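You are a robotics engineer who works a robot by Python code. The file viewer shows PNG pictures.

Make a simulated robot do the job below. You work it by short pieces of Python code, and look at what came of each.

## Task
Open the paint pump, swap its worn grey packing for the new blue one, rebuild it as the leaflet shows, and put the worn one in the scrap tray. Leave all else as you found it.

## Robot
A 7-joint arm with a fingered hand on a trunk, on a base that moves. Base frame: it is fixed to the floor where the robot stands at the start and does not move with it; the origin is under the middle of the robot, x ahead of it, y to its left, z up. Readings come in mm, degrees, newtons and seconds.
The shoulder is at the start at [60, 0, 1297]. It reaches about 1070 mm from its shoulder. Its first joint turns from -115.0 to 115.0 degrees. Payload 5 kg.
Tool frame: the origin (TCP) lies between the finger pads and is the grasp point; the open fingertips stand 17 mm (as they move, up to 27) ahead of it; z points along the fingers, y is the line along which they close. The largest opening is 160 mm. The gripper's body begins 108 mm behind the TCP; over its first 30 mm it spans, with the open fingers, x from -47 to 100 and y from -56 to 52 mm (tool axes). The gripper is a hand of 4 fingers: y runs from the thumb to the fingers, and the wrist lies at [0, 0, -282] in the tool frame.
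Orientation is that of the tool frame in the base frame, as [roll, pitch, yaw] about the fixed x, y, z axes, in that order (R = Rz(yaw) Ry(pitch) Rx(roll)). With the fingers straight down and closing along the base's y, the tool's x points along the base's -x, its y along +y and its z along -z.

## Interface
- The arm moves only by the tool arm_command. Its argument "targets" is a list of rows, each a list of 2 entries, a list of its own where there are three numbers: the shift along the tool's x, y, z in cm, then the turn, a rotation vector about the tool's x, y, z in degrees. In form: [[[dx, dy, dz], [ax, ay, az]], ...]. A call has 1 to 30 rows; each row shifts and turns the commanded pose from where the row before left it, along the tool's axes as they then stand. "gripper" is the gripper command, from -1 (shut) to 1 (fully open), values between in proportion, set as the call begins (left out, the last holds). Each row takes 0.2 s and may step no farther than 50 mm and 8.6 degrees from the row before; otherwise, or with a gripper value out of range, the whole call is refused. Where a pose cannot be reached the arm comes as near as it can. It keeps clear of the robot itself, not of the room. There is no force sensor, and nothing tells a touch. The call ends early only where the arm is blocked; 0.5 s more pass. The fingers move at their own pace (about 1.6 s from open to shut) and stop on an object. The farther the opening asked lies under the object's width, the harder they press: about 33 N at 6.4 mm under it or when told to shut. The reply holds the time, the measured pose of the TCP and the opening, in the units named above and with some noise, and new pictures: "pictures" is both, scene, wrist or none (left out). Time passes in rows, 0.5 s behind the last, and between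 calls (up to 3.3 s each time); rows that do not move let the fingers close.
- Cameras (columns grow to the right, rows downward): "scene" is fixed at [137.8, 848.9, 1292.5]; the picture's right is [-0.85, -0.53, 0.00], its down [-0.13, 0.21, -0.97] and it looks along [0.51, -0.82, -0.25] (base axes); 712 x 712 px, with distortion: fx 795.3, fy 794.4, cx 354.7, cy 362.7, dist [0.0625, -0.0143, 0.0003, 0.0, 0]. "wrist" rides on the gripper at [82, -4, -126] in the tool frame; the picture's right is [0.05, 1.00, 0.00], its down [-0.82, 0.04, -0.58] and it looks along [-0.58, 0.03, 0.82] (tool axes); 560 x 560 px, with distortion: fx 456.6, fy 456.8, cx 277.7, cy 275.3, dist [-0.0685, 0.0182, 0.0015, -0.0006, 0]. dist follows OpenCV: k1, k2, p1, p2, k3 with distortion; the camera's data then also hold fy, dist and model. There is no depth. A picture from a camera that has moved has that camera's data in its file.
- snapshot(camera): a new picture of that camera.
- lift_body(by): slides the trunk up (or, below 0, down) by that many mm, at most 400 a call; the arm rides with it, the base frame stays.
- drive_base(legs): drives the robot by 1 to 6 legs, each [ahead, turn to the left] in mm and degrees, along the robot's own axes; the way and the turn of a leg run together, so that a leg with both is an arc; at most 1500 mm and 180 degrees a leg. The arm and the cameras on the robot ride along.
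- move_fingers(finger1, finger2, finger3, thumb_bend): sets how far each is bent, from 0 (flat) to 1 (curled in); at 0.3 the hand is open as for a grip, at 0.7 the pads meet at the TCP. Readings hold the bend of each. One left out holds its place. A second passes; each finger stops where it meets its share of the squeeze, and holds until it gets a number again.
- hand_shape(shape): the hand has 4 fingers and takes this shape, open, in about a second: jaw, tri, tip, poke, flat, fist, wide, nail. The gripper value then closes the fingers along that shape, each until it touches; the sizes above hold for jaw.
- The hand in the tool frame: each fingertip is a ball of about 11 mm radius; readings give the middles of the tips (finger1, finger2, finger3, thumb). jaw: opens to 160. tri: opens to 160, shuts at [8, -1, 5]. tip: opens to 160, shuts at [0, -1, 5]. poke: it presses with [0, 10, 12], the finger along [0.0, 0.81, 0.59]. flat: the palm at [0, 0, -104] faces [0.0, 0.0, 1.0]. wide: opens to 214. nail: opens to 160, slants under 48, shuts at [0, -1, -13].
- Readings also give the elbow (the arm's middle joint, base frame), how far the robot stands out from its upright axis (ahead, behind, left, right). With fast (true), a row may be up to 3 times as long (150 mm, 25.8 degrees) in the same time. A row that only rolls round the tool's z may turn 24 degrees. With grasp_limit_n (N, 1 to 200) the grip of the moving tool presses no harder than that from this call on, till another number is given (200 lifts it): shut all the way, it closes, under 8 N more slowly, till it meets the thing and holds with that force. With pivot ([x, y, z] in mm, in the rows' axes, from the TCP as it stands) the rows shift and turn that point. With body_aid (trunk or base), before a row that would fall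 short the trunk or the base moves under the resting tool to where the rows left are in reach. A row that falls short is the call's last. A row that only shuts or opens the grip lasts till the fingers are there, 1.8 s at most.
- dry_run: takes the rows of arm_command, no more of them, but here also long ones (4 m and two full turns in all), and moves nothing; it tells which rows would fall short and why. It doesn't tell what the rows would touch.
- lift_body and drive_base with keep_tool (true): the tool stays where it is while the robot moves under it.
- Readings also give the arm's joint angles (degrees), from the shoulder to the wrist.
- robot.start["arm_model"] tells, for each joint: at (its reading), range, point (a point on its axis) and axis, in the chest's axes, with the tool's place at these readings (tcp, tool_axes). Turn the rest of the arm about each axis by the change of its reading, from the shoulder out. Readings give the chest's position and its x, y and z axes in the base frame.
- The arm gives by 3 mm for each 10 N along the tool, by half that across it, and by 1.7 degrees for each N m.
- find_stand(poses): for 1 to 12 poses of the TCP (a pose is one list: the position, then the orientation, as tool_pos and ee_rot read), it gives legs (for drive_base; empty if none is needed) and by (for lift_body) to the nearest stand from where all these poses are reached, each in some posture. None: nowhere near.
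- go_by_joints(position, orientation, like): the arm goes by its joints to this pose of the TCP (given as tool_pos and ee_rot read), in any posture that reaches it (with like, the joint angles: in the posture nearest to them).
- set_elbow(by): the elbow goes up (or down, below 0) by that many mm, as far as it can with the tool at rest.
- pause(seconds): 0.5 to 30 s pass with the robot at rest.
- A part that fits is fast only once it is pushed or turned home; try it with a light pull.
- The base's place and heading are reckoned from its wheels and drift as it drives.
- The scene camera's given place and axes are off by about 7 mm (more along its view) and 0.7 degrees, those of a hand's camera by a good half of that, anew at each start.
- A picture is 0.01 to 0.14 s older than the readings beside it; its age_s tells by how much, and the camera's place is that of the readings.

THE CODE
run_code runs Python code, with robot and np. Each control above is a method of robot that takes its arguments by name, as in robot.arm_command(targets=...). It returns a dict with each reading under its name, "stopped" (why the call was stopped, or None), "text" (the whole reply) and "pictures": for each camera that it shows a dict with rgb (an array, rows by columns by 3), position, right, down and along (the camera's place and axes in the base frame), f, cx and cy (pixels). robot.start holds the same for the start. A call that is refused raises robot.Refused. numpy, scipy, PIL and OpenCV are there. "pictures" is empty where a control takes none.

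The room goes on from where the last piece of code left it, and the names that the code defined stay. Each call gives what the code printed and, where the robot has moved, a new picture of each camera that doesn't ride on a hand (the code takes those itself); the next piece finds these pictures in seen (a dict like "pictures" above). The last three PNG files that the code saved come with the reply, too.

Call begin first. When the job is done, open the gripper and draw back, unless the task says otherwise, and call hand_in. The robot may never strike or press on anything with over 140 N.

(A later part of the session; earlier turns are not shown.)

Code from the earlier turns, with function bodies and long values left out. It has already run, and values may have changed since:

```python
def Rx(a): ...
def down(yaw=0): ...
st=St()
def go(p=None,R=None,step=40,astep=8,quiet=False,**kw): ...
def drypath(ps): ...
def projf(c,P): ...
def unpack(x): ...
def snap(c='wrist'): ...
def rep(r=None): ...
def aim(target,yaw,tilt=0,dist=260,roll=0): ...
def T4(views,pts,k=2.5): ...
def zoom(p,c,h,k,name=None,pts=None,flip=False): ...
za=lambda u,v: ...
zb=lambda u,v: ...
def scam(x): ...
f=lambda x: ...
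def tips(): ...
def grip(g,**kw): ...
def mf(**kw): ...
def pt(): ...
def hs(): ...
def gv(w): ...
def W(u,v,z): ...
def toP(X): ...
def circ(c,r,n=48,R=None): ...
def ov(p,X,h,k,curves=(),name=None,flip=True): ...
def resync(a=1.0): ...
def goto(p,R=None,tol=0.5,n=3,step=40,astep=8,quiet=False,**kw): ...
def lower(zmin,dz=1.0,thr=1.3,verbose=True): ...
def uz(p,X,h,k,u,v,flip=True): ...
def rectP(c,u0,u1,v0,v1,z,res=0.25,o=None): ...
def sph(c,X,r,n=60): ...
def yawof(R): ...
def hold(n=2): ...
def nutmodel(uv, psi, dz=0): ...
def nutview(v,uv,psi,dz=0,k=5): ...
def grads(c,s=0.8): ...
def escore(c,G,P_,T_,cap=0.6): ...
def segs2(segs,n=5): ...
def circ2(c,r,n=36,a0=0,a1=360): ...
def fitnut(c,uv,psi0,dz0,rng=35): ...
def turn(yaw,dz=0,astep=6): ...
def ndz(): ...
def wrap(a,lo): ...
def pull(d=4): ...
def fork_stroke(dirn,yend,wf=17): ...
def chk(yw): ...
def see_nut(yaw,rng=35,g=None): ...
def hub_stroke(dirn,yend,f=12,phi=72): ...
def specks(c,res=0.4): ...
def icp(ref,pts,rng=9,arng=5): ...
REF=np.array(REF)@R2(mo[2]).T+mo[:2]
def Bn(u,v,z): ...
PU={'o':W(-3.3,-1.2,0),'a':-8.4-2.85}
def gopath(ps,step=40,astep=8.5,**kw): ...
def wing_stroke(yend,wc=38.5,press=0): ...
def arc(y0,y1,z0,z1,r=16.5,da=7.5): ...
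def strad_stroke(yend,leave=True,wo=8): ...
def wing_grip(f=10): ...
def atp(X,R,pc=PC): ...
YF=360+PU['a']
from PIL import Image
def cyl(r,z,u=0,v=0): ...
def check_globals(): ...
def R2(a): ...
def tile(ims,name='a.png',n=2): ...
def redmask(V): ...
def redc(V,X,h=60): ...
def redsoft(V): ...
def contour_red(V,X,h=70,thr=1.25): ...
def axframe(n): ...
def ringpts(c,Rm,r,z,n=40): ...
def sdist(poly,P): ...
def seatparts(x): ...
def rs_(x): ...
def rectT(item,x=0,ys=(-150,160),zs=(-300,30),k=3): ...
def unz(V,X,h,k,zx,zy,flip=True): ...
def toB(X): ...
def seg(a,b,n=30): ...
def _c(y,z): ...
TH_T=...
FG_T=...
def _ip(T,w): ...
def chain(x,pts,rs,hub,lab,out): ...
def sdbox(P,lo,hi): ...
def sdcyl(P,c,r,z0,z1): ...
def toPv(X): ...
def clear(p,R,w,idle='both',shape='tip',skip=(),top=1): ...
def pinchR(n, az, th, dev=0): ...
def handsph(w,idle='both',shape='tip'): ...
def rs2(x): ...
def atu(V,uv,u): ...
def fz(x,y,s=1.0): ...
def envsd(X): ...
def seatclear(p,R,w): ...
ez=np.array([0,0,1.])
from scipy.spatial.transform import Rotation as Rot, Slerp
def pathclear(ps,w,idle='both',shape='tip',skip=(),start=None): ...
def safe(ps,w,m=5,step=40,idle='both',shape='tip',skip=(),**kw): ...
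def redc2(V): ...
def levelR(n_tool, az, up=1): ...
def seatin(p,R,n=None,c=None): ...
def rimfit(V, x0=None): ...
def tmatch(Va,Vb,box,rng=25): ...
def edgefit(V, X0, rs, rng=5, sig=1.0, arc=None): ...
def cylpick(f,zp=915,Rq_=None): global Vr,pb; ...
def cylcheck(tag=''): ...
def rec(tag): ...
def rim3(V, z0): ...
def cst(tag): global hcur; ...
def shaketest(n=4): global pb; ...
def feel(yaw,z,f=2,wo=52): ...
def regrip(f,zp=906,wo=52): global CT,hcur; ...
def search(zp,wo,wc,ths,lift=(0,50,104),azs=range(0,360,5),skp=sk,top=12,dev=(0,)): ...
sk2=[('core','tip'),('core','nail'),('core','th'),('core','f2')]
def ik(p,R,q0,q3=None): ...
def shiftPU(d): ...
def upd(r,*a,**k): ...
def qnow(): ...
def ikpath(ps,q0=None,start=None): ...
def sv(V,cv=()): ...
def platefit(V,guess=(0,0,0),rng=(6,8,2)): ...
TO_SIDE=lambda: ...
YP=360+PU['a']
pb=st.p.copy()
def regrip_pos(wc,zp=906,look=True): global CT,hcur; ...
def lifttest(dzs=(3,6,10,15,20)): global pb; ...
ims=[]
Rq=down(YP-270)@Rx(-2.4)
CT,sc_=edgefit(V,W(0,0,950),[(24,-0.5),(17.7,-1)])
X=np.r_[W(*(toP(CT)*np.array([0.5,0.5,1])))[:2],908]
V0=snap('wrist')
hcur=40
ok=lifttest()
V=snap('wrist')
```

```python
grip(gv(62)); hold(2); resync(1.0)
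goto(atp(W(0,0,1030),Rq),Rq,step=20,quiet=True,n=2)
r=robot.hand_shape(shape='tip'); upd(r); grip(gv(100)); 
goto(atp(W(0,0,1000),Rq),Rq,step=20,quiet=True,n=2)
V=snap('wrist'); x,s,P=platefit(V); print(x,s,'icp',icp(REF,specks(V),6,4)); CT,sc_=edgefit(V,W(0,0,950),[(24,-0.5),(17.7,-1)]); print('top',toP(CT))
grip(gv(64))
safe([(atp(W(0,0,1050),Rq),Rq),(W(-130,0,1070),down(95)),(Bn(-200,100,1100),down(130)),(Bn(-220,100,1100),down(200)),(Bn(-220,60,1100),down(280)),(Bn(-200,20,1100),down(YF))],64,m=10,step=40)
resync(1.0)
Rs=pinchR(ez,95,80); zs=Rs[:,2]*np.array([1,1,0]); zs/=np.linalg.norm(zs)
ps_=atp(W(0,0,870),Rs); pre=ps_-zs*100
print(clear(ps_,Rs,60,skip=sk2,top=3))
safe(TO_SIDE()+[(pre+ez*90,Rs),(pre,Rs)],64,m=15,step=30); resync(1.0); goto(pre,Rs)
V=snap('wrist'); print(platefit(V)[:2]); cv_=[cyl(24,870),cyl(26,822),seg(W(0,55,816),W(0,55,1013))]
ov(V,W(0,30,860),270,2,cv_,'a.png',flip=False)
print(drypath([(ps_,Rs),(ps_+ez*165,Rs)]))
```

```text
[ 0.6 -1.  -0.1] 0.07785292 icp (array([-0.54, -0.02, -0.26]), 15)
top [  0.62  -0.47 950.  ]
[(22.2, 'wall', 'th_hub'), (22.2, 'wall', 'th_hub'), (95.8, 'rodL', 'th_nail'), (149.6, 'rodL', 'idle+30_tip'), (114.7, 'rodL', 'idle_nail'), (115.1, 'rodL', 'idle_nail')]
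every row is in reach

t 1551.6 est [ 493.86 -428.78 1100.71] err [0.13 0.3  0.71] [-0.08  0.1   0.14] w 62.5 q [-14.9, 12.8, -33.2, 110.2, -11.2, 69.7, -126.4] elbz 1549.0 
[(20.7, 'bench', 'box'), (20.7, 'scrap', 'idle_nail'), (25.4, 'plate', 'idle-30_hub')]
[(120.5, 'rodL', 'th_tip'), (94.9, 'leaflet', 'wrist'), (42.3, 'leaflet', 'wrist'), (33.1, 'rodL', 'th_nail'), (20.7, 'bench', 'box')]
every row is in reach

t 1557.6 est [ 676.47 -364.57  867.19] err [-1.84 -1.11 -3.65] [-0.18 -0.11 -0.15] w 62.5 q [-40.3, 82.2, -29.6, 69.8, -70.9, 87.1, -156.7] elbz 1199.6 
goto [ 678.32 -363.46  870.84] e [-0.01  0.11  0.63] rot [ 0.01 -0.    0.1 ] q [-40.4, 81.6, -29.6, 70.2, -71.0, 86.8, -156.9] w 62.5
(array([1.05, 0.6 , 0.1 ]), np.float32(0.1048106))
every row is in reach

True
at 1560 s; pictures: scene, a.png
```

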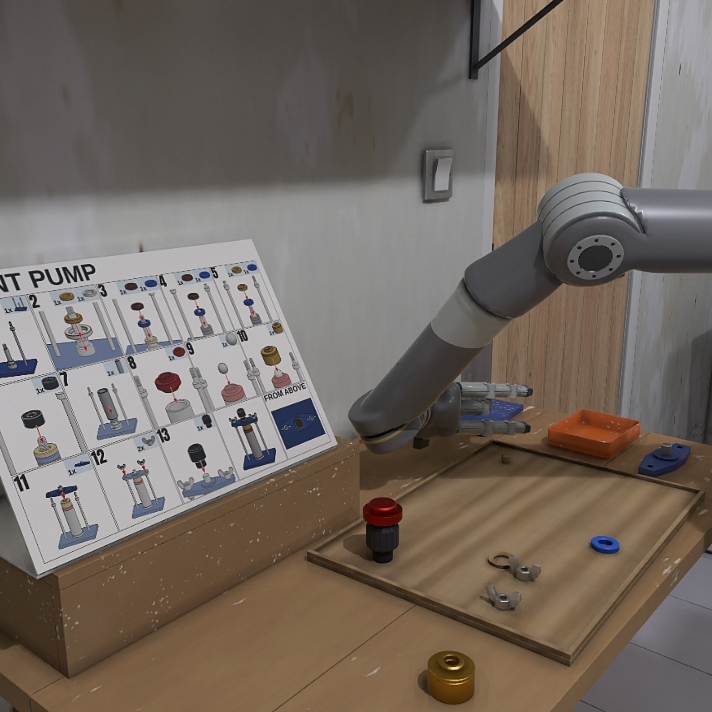

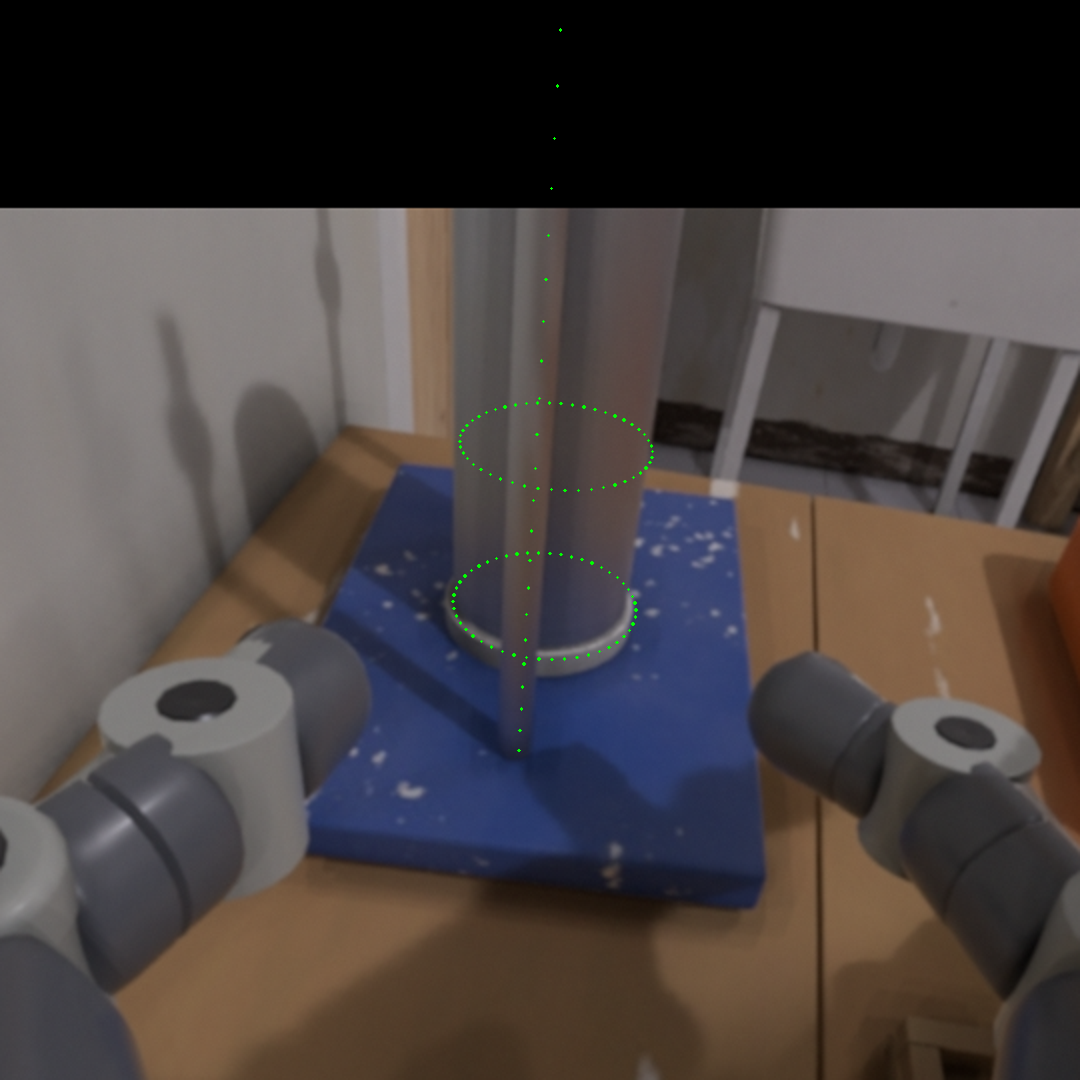

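```python
ps_=atp(W(1.1,-0.4,870)+zs*0.8,Rs)
goto(ps_-zs*35,Rs,step=15,quiet=True); goto(ps_,Rs,step=8,tol=0.4)
V0=snap('wrist')
grip(gv(52)); grip(-1,grasp_limit_n=14); hold(2); rep(); print(tips()[[1,3]].tolist())
V1=snap('wrist'); pb=st.p.copy(); w0=st.last['width']
ims=[sv(V0),sv(V1)]
bx=(300,36,420,110)
def sidelift(dzs,step=1.5):
    for dz in dzs:
        go(pb+ez*dz,Rs,step=step,quiet=True); V=snap('wrist'); w=st.last['width']
        print(dz,'w',w,'shift',tmatch(V1,V,bx,rng=30),'lag',(st.e-st.p).round(1),tips()[[1,3]].tolist())
        if w<w0-2.5: return False,V
    return True,V
ok,V=sidelift([2,4,7,10,13,16,20])
ims.append(sv(V))
if not ok: grip(gv(56))
tile(ims,'a.png',3)
```

```text
goto [ 683.9  -464.62  870.84] e [-0.52  0.9  -1.61] rot [ 0.03 -0.03  0.01] q [-33.4, 81.3, -31.6, 73.8, -72.8, 76.6, -151.0] w 62.5
t 1566.4 est [ 683.97 -464.31  869.76] err [ 0.07  0.3  -1.08] [-0.02 -0.03 -0.01] w 42.6 q [-33.4, 81.3, -31.7, 73.8, -72.8, 76.5, -151.0] elbz 1203.9 
[[0.4, 29.6, 6.0], [0.0, -35.7, 3.9]]
2 w 37.9 shift (-2.5, 0.2, 0.9) lag [-0.1  1.1 -0.3] [[0.4, 25.5, 5.1], [-0.3, -30.7, 4.0]]
at 1569 s; pictures: scene, a.png
```

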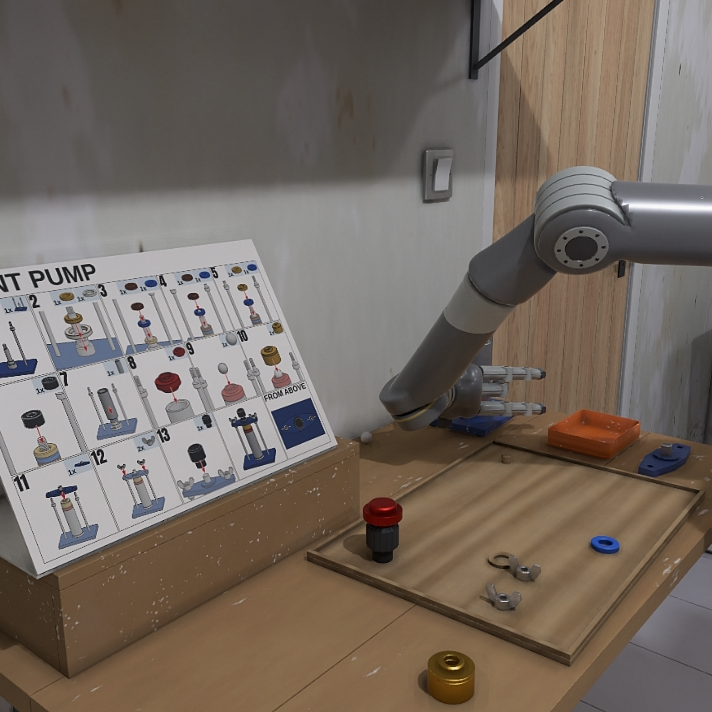

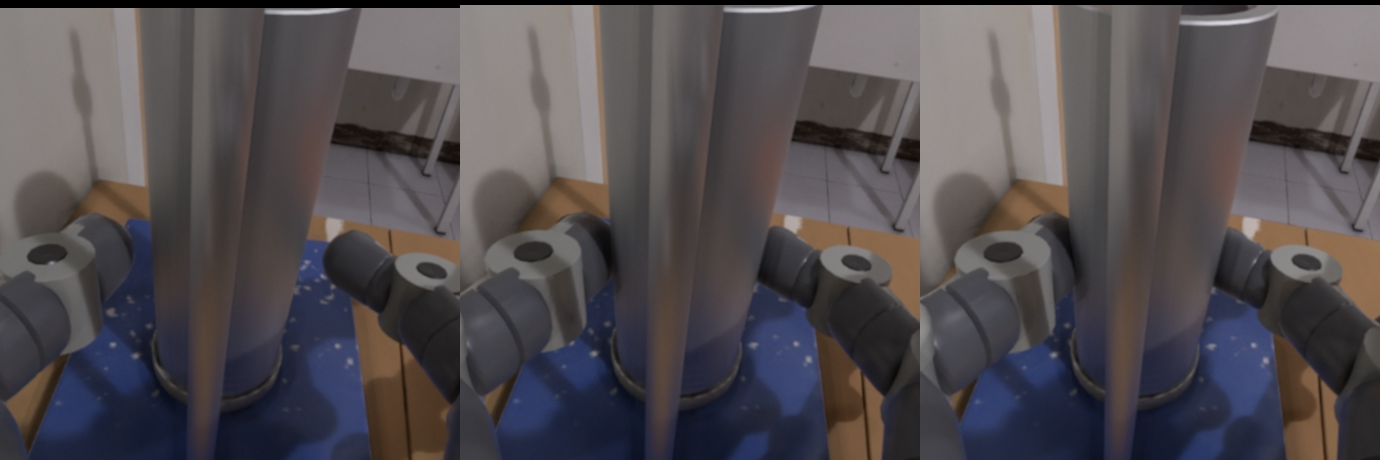

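```python
def feelside(az,z=872,f=6,wo=58):
    Rr=pinchR(ez,az,80); p_=atp(W(1.1,-0.2,z),Rr)
    c=clear(p_,Rr,wo,skip=sk2); assert c[0]>5,c
    goto(p_,Rr,step=10,quiet=True,n=1)
    r=robot.arm_command(targets=[[[0,0,0],[0,0,0]]],gripper=-1,grasp_limit_n=f); upd(r); w0=r['width']
    hold(1); t=tips(); print(az,w0,st.last['width'],t[1,1],t[3,1],(st.e-st.p).round(1))
    grip(gv(wo))
for az in (95,95,99,103,107,111,91,87): feelside(az)
```

```text
95 42.6 42.5 30.2 -34.6 [-0.2  0.9  1. ]
95 42.8 42.4 30.3 -33.4 [ 0.4 -0.6 -0.6]
99 41.4 41.4 30.7 -34.2 [-0.1 -0.7  0.3]
103 41.9 41.8 30.9 -33.9 [ 0.2 -0.2  0.1]
107 41.9 41.9 31.7 -34.5 [-0.3  0.6 -0.4]
111 42.4 42.4 31.7 -32.9 [ 0.8 -0.7 -0.6]
91 42.1 42.0 32.1 -34.0 [ 0.3 -0.9  0.2]
87 42.2 40.2 28.8 -33.7 [-1.4 -0.2 -0.2]
at 1606 s; pictures: scene
```

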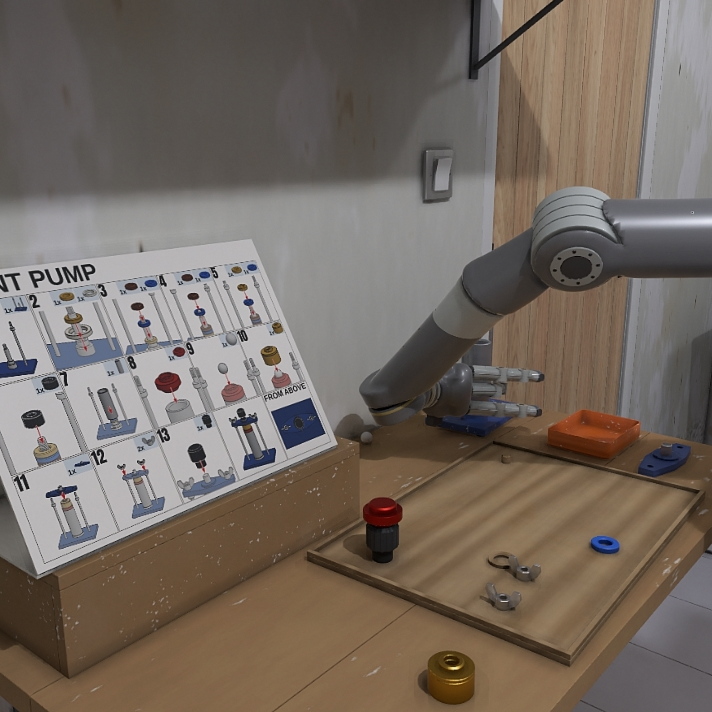

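```python
V=snap('wrist'); Image.fromarray(V['rgb']).resize((1120,1120),Image.BICUBIC).save('a.png')
S_=snap('scene'); zoom(S_,projf(S_,W(0,0,900)[None])[0],80,7,name='b.png')
print(TH_T); print(FG_T)
for sh in('tip',):
    o=handsph(46,'none',sh)
    for x in zip(*o): 
        if 'th' in str(x[-1]) or 'f2' in str(x[-1]): print([np.round(y,1) if not isinstance(y,str) else y for y in x])
print(robot.start.keys())
```

```text
{20: [(-60, -49), (-35, -13.3)], 36: [(-64.5, -51), (-41.2, -14.5)], 60: [(-70.7, -54), (-51, -15)], 100: [(-78, -58.7), (-66.7, -16.3)], 160: [(-69.3, -53.7), (-86.3, -14)]}
{20: [(56.7, -48), (41, -8.7)], 36: [(61.5, -50), (48.2, -9.2)], 60: [(67, -52), (58.3, -10.7)], 100: [(73, -55), (73.3, -13.7)], 160: [(72.7, -54.3), (88, -16.3)]}
Traceback (most recent call last):
  File "code161", line 5, in <module>
    o=handsph(46,'none',sh)
  File "code106", line 15, in handsph
    chain(x,ids[k],[11.5,10.5,10],[(11.5,12),(10.5,11.5)],'idle%+d'%x,out)
            ~~~^^^
KeyError: 'none'
at 1606 s; pictures: a.png, b.png
```

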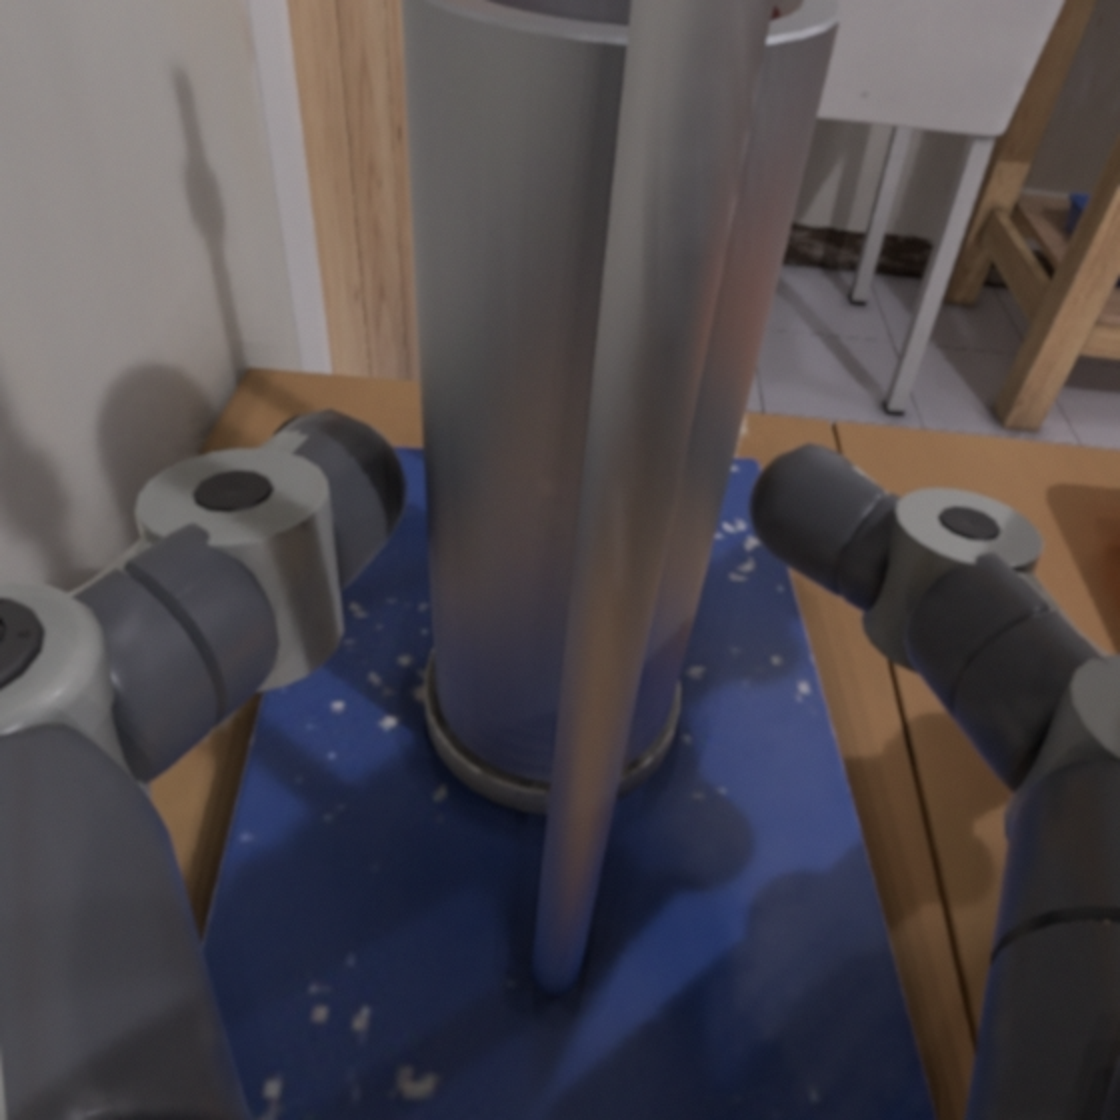

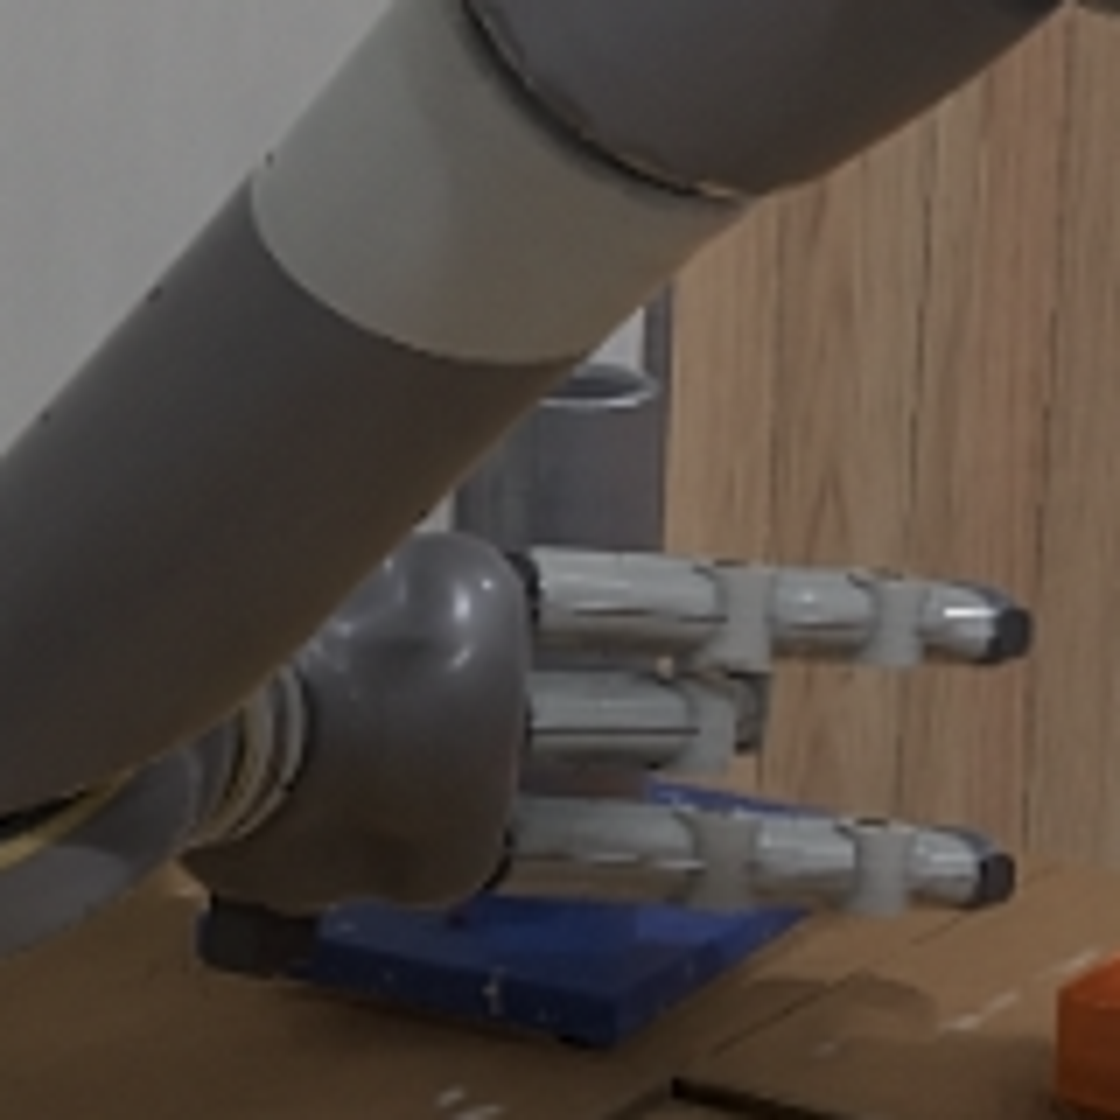

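```python
def lg(tag):
    L=st.last; T=np.array(L['fingertips'])
    print(tag,'t',L['time'],'w',L['width'],'e-p',np.round(st.e-st.p,1),'ez',round(st.e[2],1),'f2',T[1],'th',T[3],'f1',T[0],'f3',T[2],'b',L['bend'])
def crop(V,box=(120,170,440,420),k=2):
    return Image.fromarray(V['rgb']).crop(box).resize(((box[2]-box[0])*k,(box[3]-box[1])*k),Image.BICUBIC)
resync(1.0)
pb=st.p.copy(); ims=[]
lg('open'); ims.append(crop(snap()))
grip(-1,grasp_limit_n=6); hold(3); lg('pinch'); ims.append(crop(snap()))
for dz in (2,5,9,14):
    go(pb+ez*dz,Rs,quiet=True); lg('dz%d'%dz); ims.append(crop(snap()))
tile(ims,'a.png',2)
```

```text
open t 1606.4 w 56.9 e-p [0. 0. 0.] ez 872.8 f2 [ 0.2 39.7  5.2] th [  0.2 -40.4   4.9] f1 [ 29.4 121.  -11.4] f3 [-30.5 124.5 -14.9] b [0.04, 0.56, 0.01, 0.56]
pinch t 1609.0 w 43.5 e-p [-0.5 -0.3 -0.2] ez 872.6 f2 [-0.1 31.2  6.2] th [  0.  -35.6   4.7] f1 [30.1 94.1  3.6] f3 [-30.3  97.6   2.5] b [0.27, 0.6, 0.23, 0.59]
dz2 t 1609.7 w 40.0 e-p [-0.3 -0.9  0. ] ez 874.9 f2 [ 0.4 26.9  5.5] th [ -0.5 -33.2   3.5] f1 [30.1 94.1  3.6] f3 [-30.1  95.9   4.3] b [0.27, 0.62, 0.25, 0.6]
dz5 t 1610.4 w 37.3 e-p [-0.2 -0.2 -1.3] ez 876.5 f2 [ 0.3 27.1  5.7] th [  0.6 -31.9   4.9] f1 [30.1 94.1  3.6] f3 [-30.2  93.6   4.4] b [0.27, 0.62, 0.27, 0.6]
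dz9 t 1611.1 w 37.3 e-p [-0.1 -0.3 -1.3] ez 880.5 f2 [ 0.3 27.1  5.7] th [  0.6 -31.9   4.9] f1 [30.1 94.1  3.6] f3 [-30.2  93.6   4.4] b [0.27, 0.62, 0.27, 0.6]
dz14 t 1611.8 w 40.1 e-p [0.8 4.1 0.2] ez 887.1 f2 [ 0.8 30.5  5.9] th [  0.6 -31.9   4.9] f1 [30.1 94.1  3.6] f3 [-30.2  93.6   4.4] b [0.27, 0.61, 0.27, 0.6]
at 1612 s; pictures: scene, a.png
```

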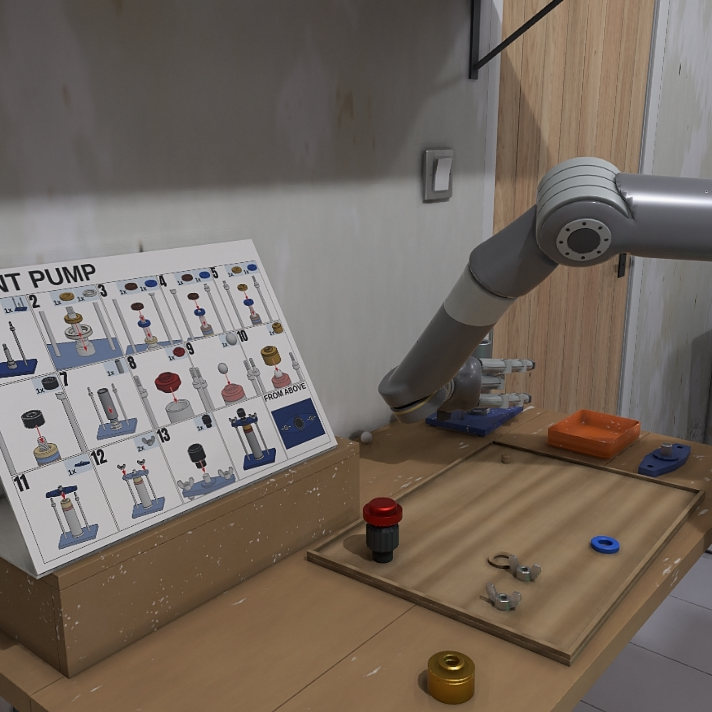

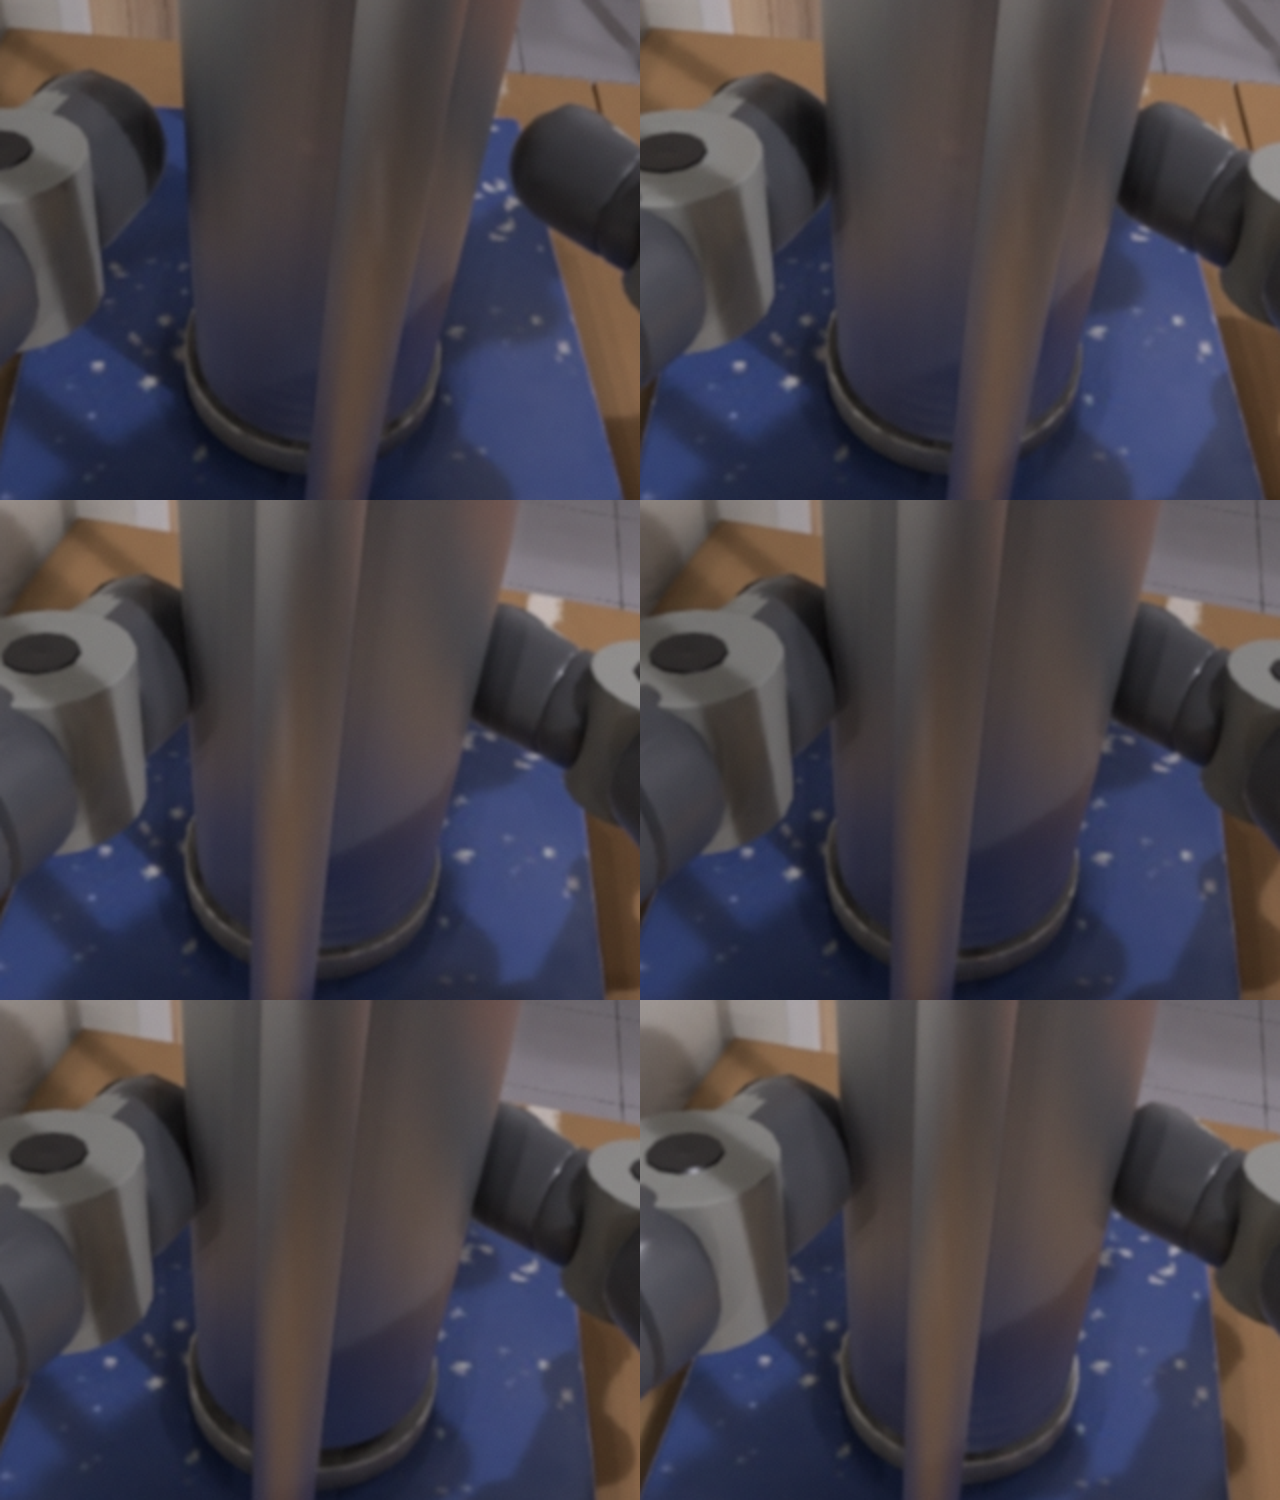

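```python
lg('now')
hold(3); lg('now2'); ims=[crop(snap())]
grip(gv(60)); hold(3); lg('open'); 
go(pb,Rs,quiet=True); hold(1); lg('back')
V=snap(); ims.append(crop(V))
tile(ims,'a.png',2)
r=platefit(V,(0,0,-11),(6,8,4)); print(r)
Image.fromarray(V['rgb']).resize((1120,1120),Image.BICUBIC).save('b.png')
```

```text
now t 1611.8 w 40.1 e-p [0.8 4.1 0.2] ez 887.1 f2 [ 0.8 30.5  5.9] th [  0.6 -31.9   4.9] f1 [30.1 94.1  3.6] f3 [-30.2  93.6   4.4] b [0.27, 0.61, 0.27, 0.6]
trunk z 1179.6 -> 1177.9
now2 t 1612.8 w 38.7 e-p [ 1.2  8.3 -1. ] ez 885.8 f2 [-0.5 25.8  3.8] th [  0.  -30.1   3.4] f1 [30.1 94.1  3.6] f3 [-30.2  93.6   4.4] b [0.27, 0.63, 0.27, 0.6]
open t 1614.9 w 58.9 e-p [ 0.1 -0.6 -1.1] ez 885.7 f2 [ 0.5 40.1  6. ] th [ -0.4 -42.2   4. ] f1 [ 30.3 124.3 -14.2] f3 [-30.1 124.7 -14.9] b [0.02, 0.55, 0.01, 0.55]
back t 1615.7 w 58.9 e-p [ 0.3 -0.3 -1.9] ez 871.0 f2 [ 0.5 40.1  6. ] th [ -0.4 -42.2   4. ] f1 [ 30.3 124.3 -14.2] f3 [-30.1 124.7 -14.9] b [0.02, 0.55, 0.01, 0.55]
(array([-2.1, -6.4, -5.4]), np.float32(0.032244492), array([[ 730.11, -558.68,  816.  ],
       [ 611.36, -541.35,  816.  ],
       [ 640.61, -382.41,  804.  ],
       [ 616.07, -550.63,  816.  ],
       [ 731.03, -552.37,  816.  ],
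       [ 612.28, -535.05,  816.  ],
       [ 645.07, -383.06,  804.  ],
       [ 620.53, -551.28,  816.  ],
       [ 731.95, -546.06,  816.  ],
       [ 613.2 , -528.74,  816.  ],
       [ 649.52, -383.71,  804.  ],
       [ 624.98, -551.93,  816.  ],
       [ 732.87, -539.75,  816.  ],
       [ 614.12, -522.43,  816.  ],
       [ 653.97, -384.36,  804.  ],
       [ 629.43, -552.58,  816.  ],
       [ 733.79, -533.44,  816.  ],
       [ 615.04, -516.12,  816.  ],
       [ 658.42, -385.01,  804.  ],
       [ 633.88, -553.23,  816.  ],
       [ 734.71, -527.14,  816.  ],
       [ 615.96, -509.81,  816.  ],
       [ 662.88, -385.66,  804.  ],
       [ 638.34, -553.88,  816.  ],
       [ 735.63, -520.83,  816.  ],
       [ 616.88, -503.5 ,  816.  ],
       [ 667.33, -386.31,  804.  ],
       [ 642.79, -554.53,  816.  ],
       [ 736.55, -514.52,  816.  ],
       [ 617.8 , -497.2 ,  816.  ],
       [ 671.78, -386.96,  804.  ],
       [ 647.24, -555.18,  816.  ],
       [ 737.47, -508.21,  816.  ],
       [ 618.72, -490.89,  816.  ],
       [ 676.24, -387.61,  804.  ],
       [ 651.7 , -555.83,  816.  ],
       [ 738.39, -501.9 ,  816.  ],
       [ 619.65, -484.58,  816.  ],
       [ 680.69, -388.26,  804.  ],
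       [ 656.15, -556.48,  816.  ],
       [ 739.31, -495.59,  816.  ],
       [ 620.57, -478.27,  816.  ],
       [ 685.14, -388.91,  804.  ],
       [ 660.6 , -557.13,  816.  ],
       [ 740.23, -489.29,  816.  ],
       [ 621.49, -471.96,  816.  ],
       [ 689.6 , -389.56,  804.  ],
       [ 665.05, -557.78,  816.  ],
       [ 741.15, -482.98,  816.  ],
       [ 622.41, -465.65,  816.  ],
       [ 694.05, -390.21,  804.  ],
       [ 669.51, -558.43,  816.  ],
       [ 742.07, -476.67,  816.  ],
       [ 623.33, -459.35,  816.  ],
       [ 698.5 , -390.86,  804.  ],
       [ 673.96, -559.08,  816.  ],
       [ 742.99, -470.36,  816.  ],
       [ 624.25, -453.04,  816.  ],
       [ 702.95, -391.51,  804.  ],
       [ 678.41, -559.73,  816.  ],
       [ 743.91, -464.05,  816.  ],
       [ 625.17, -446.73,  816.  ],
       [ 707.41, -392.16,  804.  ],
       [ 682.87, -560.37,  816.  ],
       [ 744.83, -457.74,  816.  ],
       [ 626.09, -440.42,  816.  ],
       [ 711.86, -392.81,  804.  ],
       [ 687.32, -561.02,  816.  ],
       [ 745.75, -451.44,  816.  ],
       [ 627.01, -434.11,  816.  ],
       [ 716.31, -393.45,  804.  ],
       [ 691.77, -561.67,  816.  ],
       [ 746.67, -445.13,  816.  ],
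       [ 627.93, -427.81,  816.  ],
       [ 720.77, -394.1 ,  804.  ],
       [ 696.22, -562.32,  816.  ],
       [ 747.59, -438.82,  816.  ],
       [ 628.85, -421.5 ,  816.  ],
       [ 725.22, -394.75,  804.  ],
       [ 700.68, -562.97,  816.  ],
       [ 748.51, -432.51,  816.  ],
       [ 629.77, -415.19,  816.  ],
       [ 729.67, -395.4 ,  804.  ],
       [ 705.13, -563.62,  816.  ],
       [ 749.43, -426.2 ,  816.  ],
       [ 630.69, -408.88,  816.  ],
       [ 734.12, -396.05,  804.  ],
       [ 709.58, -564.27,  816.  ],
       [ 750.35, -419.9 ,  816.  ],
       [ 631.61, -402.57,  816.  ],
       [ 738.58, -396.7 ,  804.  ],
       [ 714.04, -564.92,  816.  ],
       [ 751.27, -413.59,  816.  ],
       [ 632.53, -396.26,  816.  ],
       [ 743.03, -397.35,  804.  ],
       [ 718.49, -565.57,  816.  ],
       [ 752.19, -407.28,  816.  ],
       [ 633.45, -389.96,  816.  ],
       [ 747.48, -398.  ,  804.  ],
       [ 722.94, -566.22,  816.  ]]))
at 1616 s; pictures: scene, a.png, b.png
```

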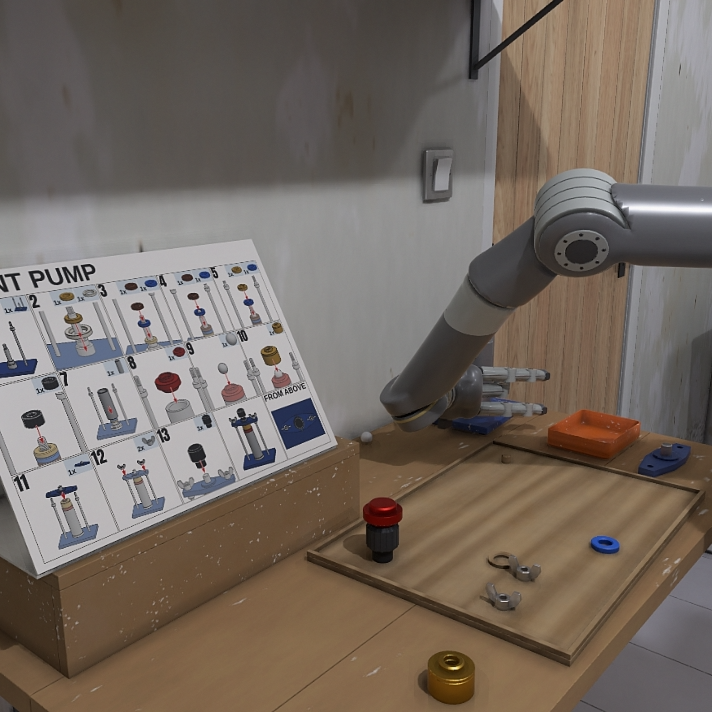

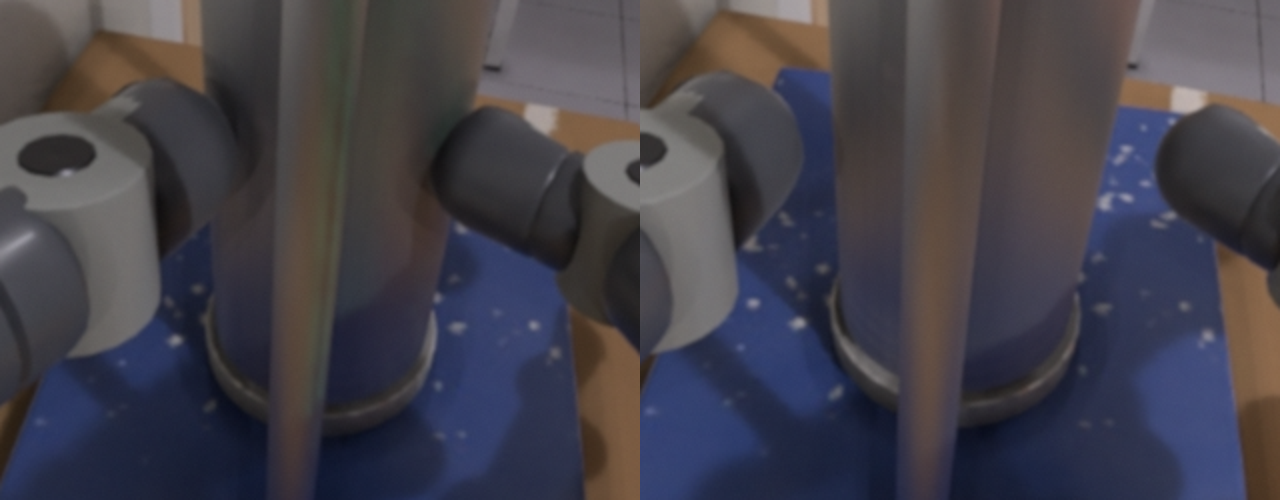

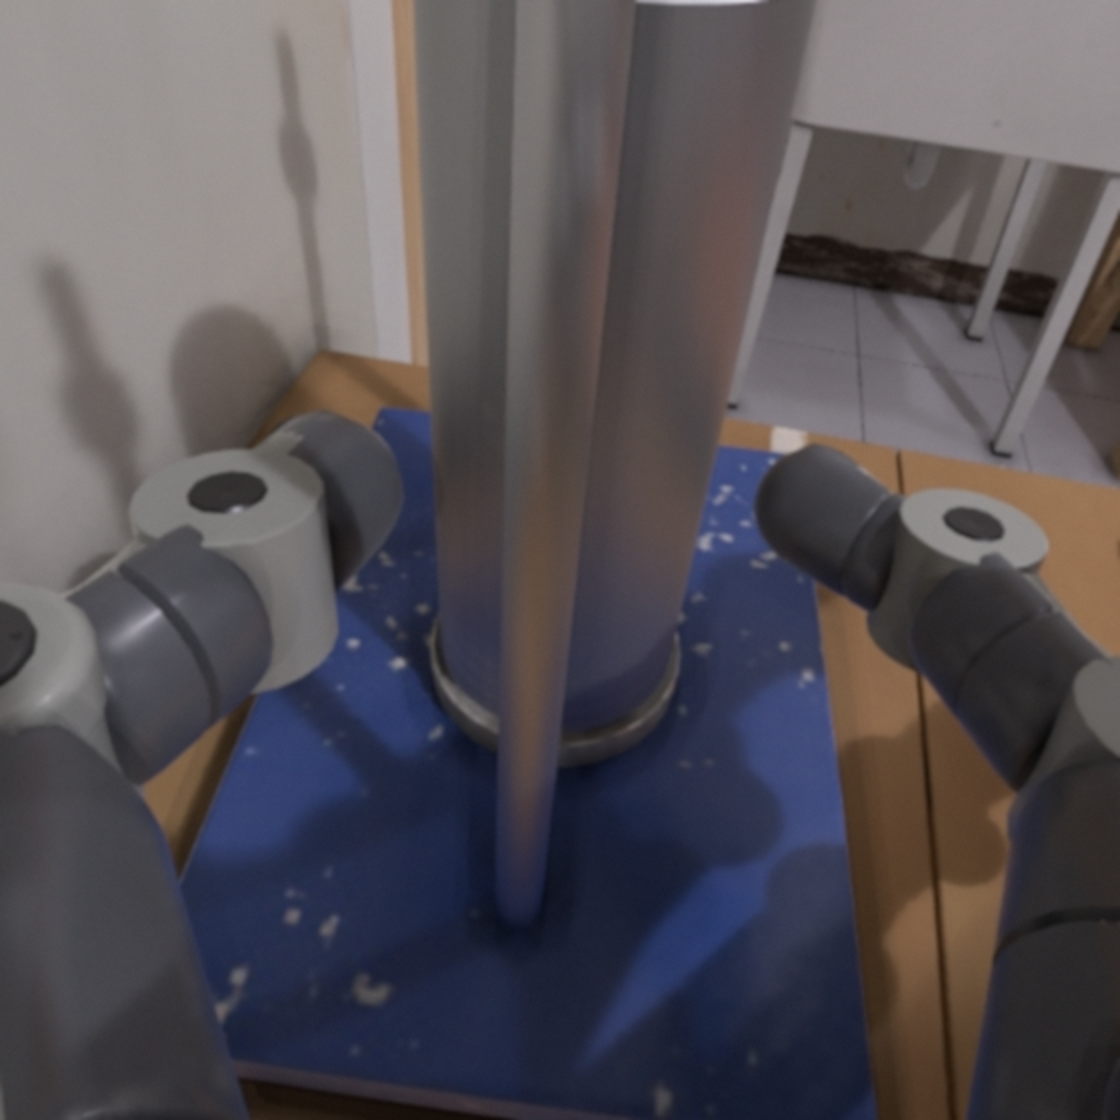

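```python
print(zs,Rs[:,2],st.R[:,2])
r=platefit(V,(0,-6,0),(6,8,3)); print(r[0],r[1])
resync(1.0)
ps=[(st.p-zs*95,Rs)]
print(pathclear(ps,59))
ps2=[(st.p-zs*95,Rs),(st.p-zs*115+ez*90,Rs)]+TO_SIDE()[::-1]
print([ (np.round(toB(p),0),np.round(Rot.from_matrix(R).as_euler('xyz',degrees=True))) for p,R in ps2])
print(pathclear(ps2,59)); print(drypath(ps2))
```

```text
[ 0.04 -1.   -0.  ] [ 0.04 -0.98 -0.17] [ 0.04 -0.98 -0.17]
[ 2.25 -7.8   0.3 ] 0.07749374
[(6.1, 'core', 'f2_tip')]
[(array([-25., 107., 871.]), array([178., -80., -85.])), (array([-29., 127., 961.]), array([178., -80., -85.])), (array([-100.,  120., 1020.]), array([178., -80., -85.])), (array([-130.,  130., 1060.]), array([-130.,   -5.,  176.])), (array([-130.,  110., 1080.]), array([180.,   0., 169.]))]
[(6.1, 'core', 'f2_tip'), (20.8, 'bench', 'box'), (32.8, 'leaflet', 'wrist'), (42.3, 'leaflet', 'wrist'), (94.9, 'leaflet', 'wrist')]
every row is in reach

True
at 1616 s; pictures: scene
```

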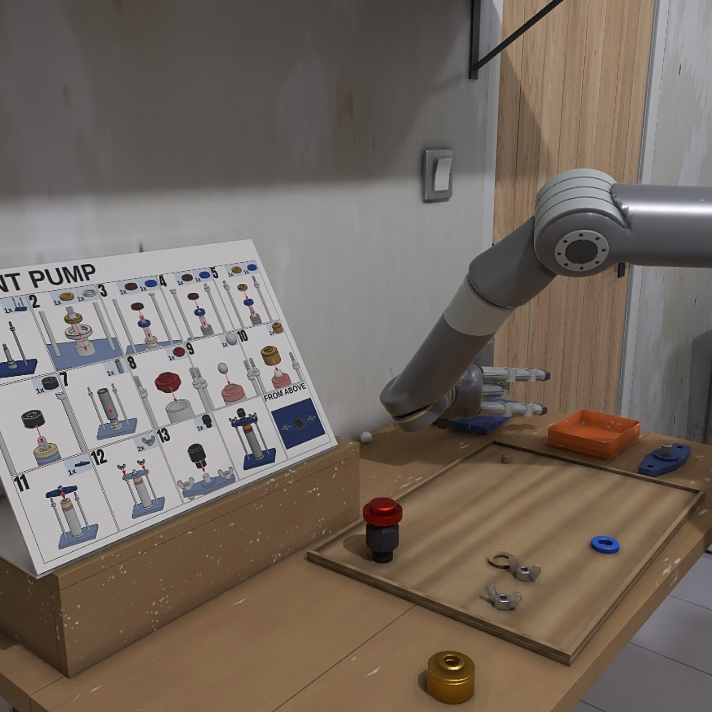

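```python
shiftPU((2.25,-7.8,0.3))
safe(ps2,59,m=4); resync(1.0)
ps=[(Bn(-220,100,1100),down(280)),(Bn(-220,80,1100),down(200)),(Bn(-220,60,1100),down(130)),(Bn(-220,60,1100),down(95))]
safe(ps,59); resync(1.0)
print(np.round(Rot.from_matrix(Rq).as_euler('xyz',degrees=True),1),YP)
```

```text
{'o': array([ 686.05, -475.93,    0.  ]), 'a': np.float64(-2.6000000000000005)}
[(6.2, 'core', 'th_tip'), (20.8, 'bench', 'box'), (32.8, 'leaflet', 'wrist'), (42.3, 'leaflet', 'wrist'), (94.9, 'leaflet', 'wrist')]
every row is in reach

trunk z 1178.8 -> 1177.4
t 1621.4 est [ 575.43 -351.07 1080.68] err [-0.7  -0.8   0.68] [-0.08  0.04  0.15] w 59.1 q [-19.7, 21.9, -28.6, 100.8, -7.8, 70.9, -118.1] elbz 1524.5 
[(124.0, 'rodL', 'th_tip'), (118.3, 'rodL', 'idle_nail'), (154.8, 'rodL', 'idle+30_tip'), (174.0, 'rodL', 'th_tip')]
every row is in reach

trunk z 1177.4 -> 1179.4
t 1628.6 est [ 480.19 -385.89 1099.93] err [ 0.4   0.69 -0.07] [-0.1  -0.08 -0.05] w 59.1 q [-58.2, 29.0, -83.8, 115.1, 10.4, 76.9, 107.4] elbz 1514.4 
[177.6   0.  -92.9] 357.1
at 1629 s; pictures: scene
```

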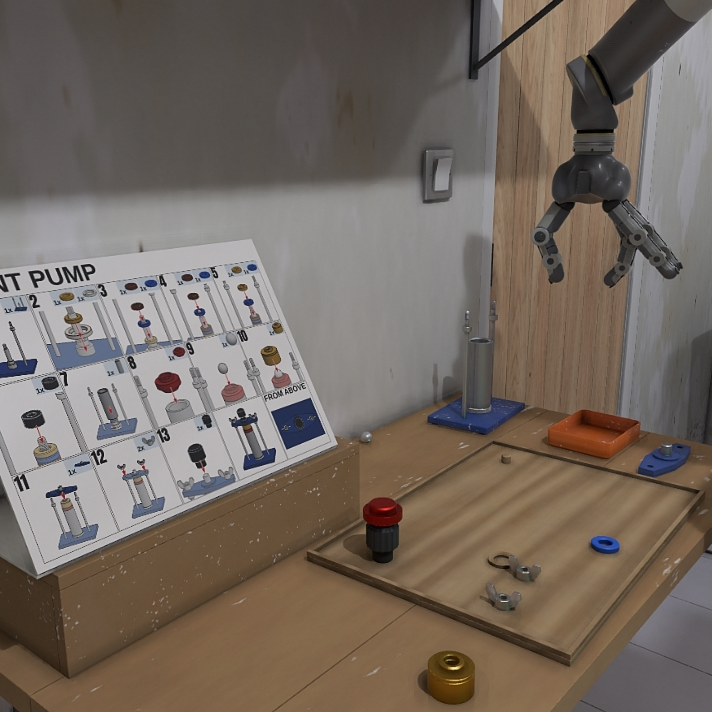

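```python
YP=360+PU['a']
Rq=down(YP-270)@Rx(-2.4)
print(np.round(Rot.from_matrix(Rq).as_euler('xyz',degrees=True),1))
# camera straight over the bore
V0=snap(); camoff=st.eR.T@(np.array(V0['position'])-st.e); print(camoff)
pv=W(0,0,1170)-Rq@camoff
print(pv,clear(pv,Rq,59))
safe([(pv+ez*40,Rq),(pv,Rq)],59); goto(pv,Rq)
V=snap()
a=ov(V,W(0,0,930),60,9,[cyl(24,950),cyl(17.75,950),cyl(6,917),cyl(16.5,911)],name='a.png')
Image.fromarray(V['rgb']).resize((1120,1120),Image.BICUBIC).save('b.png')
print(icp(REF,specks(V),6,4))
```

```text
[177.6  -0.  -92.6]
[  80.13   -6.91 -126.51]
[ 677.49 -395.33 1043.89] (30.6, 'rodL', 'th_tip')
[(39.5, 'wall', 'th_hub'), (30.6, 'rodL', 'th_tip')]
every row is in reach

t 1630.2 est [ 675.73 -396.41 1043.28] err [-1.77 -1.08 -0.62] [0.01 0.26 0.25] w 59.1 q [-28.6, 54.7, -62.5, 76.1, 17.9, 94.5, 114.2] elbz 1389.2 
goto [ 677.49 -395.33 1043.89] e [0.27 0.26 0.24] rot [-0.15  0.05  0.44] q [-28.7, 54.7, -62.5, 75.9, 18.0, 94.4, 114.3] w 59.1
(array([-0.75, -3.24,  0.03]), 4)
at 1632 s; pictures: scene, a.png, b.png
```

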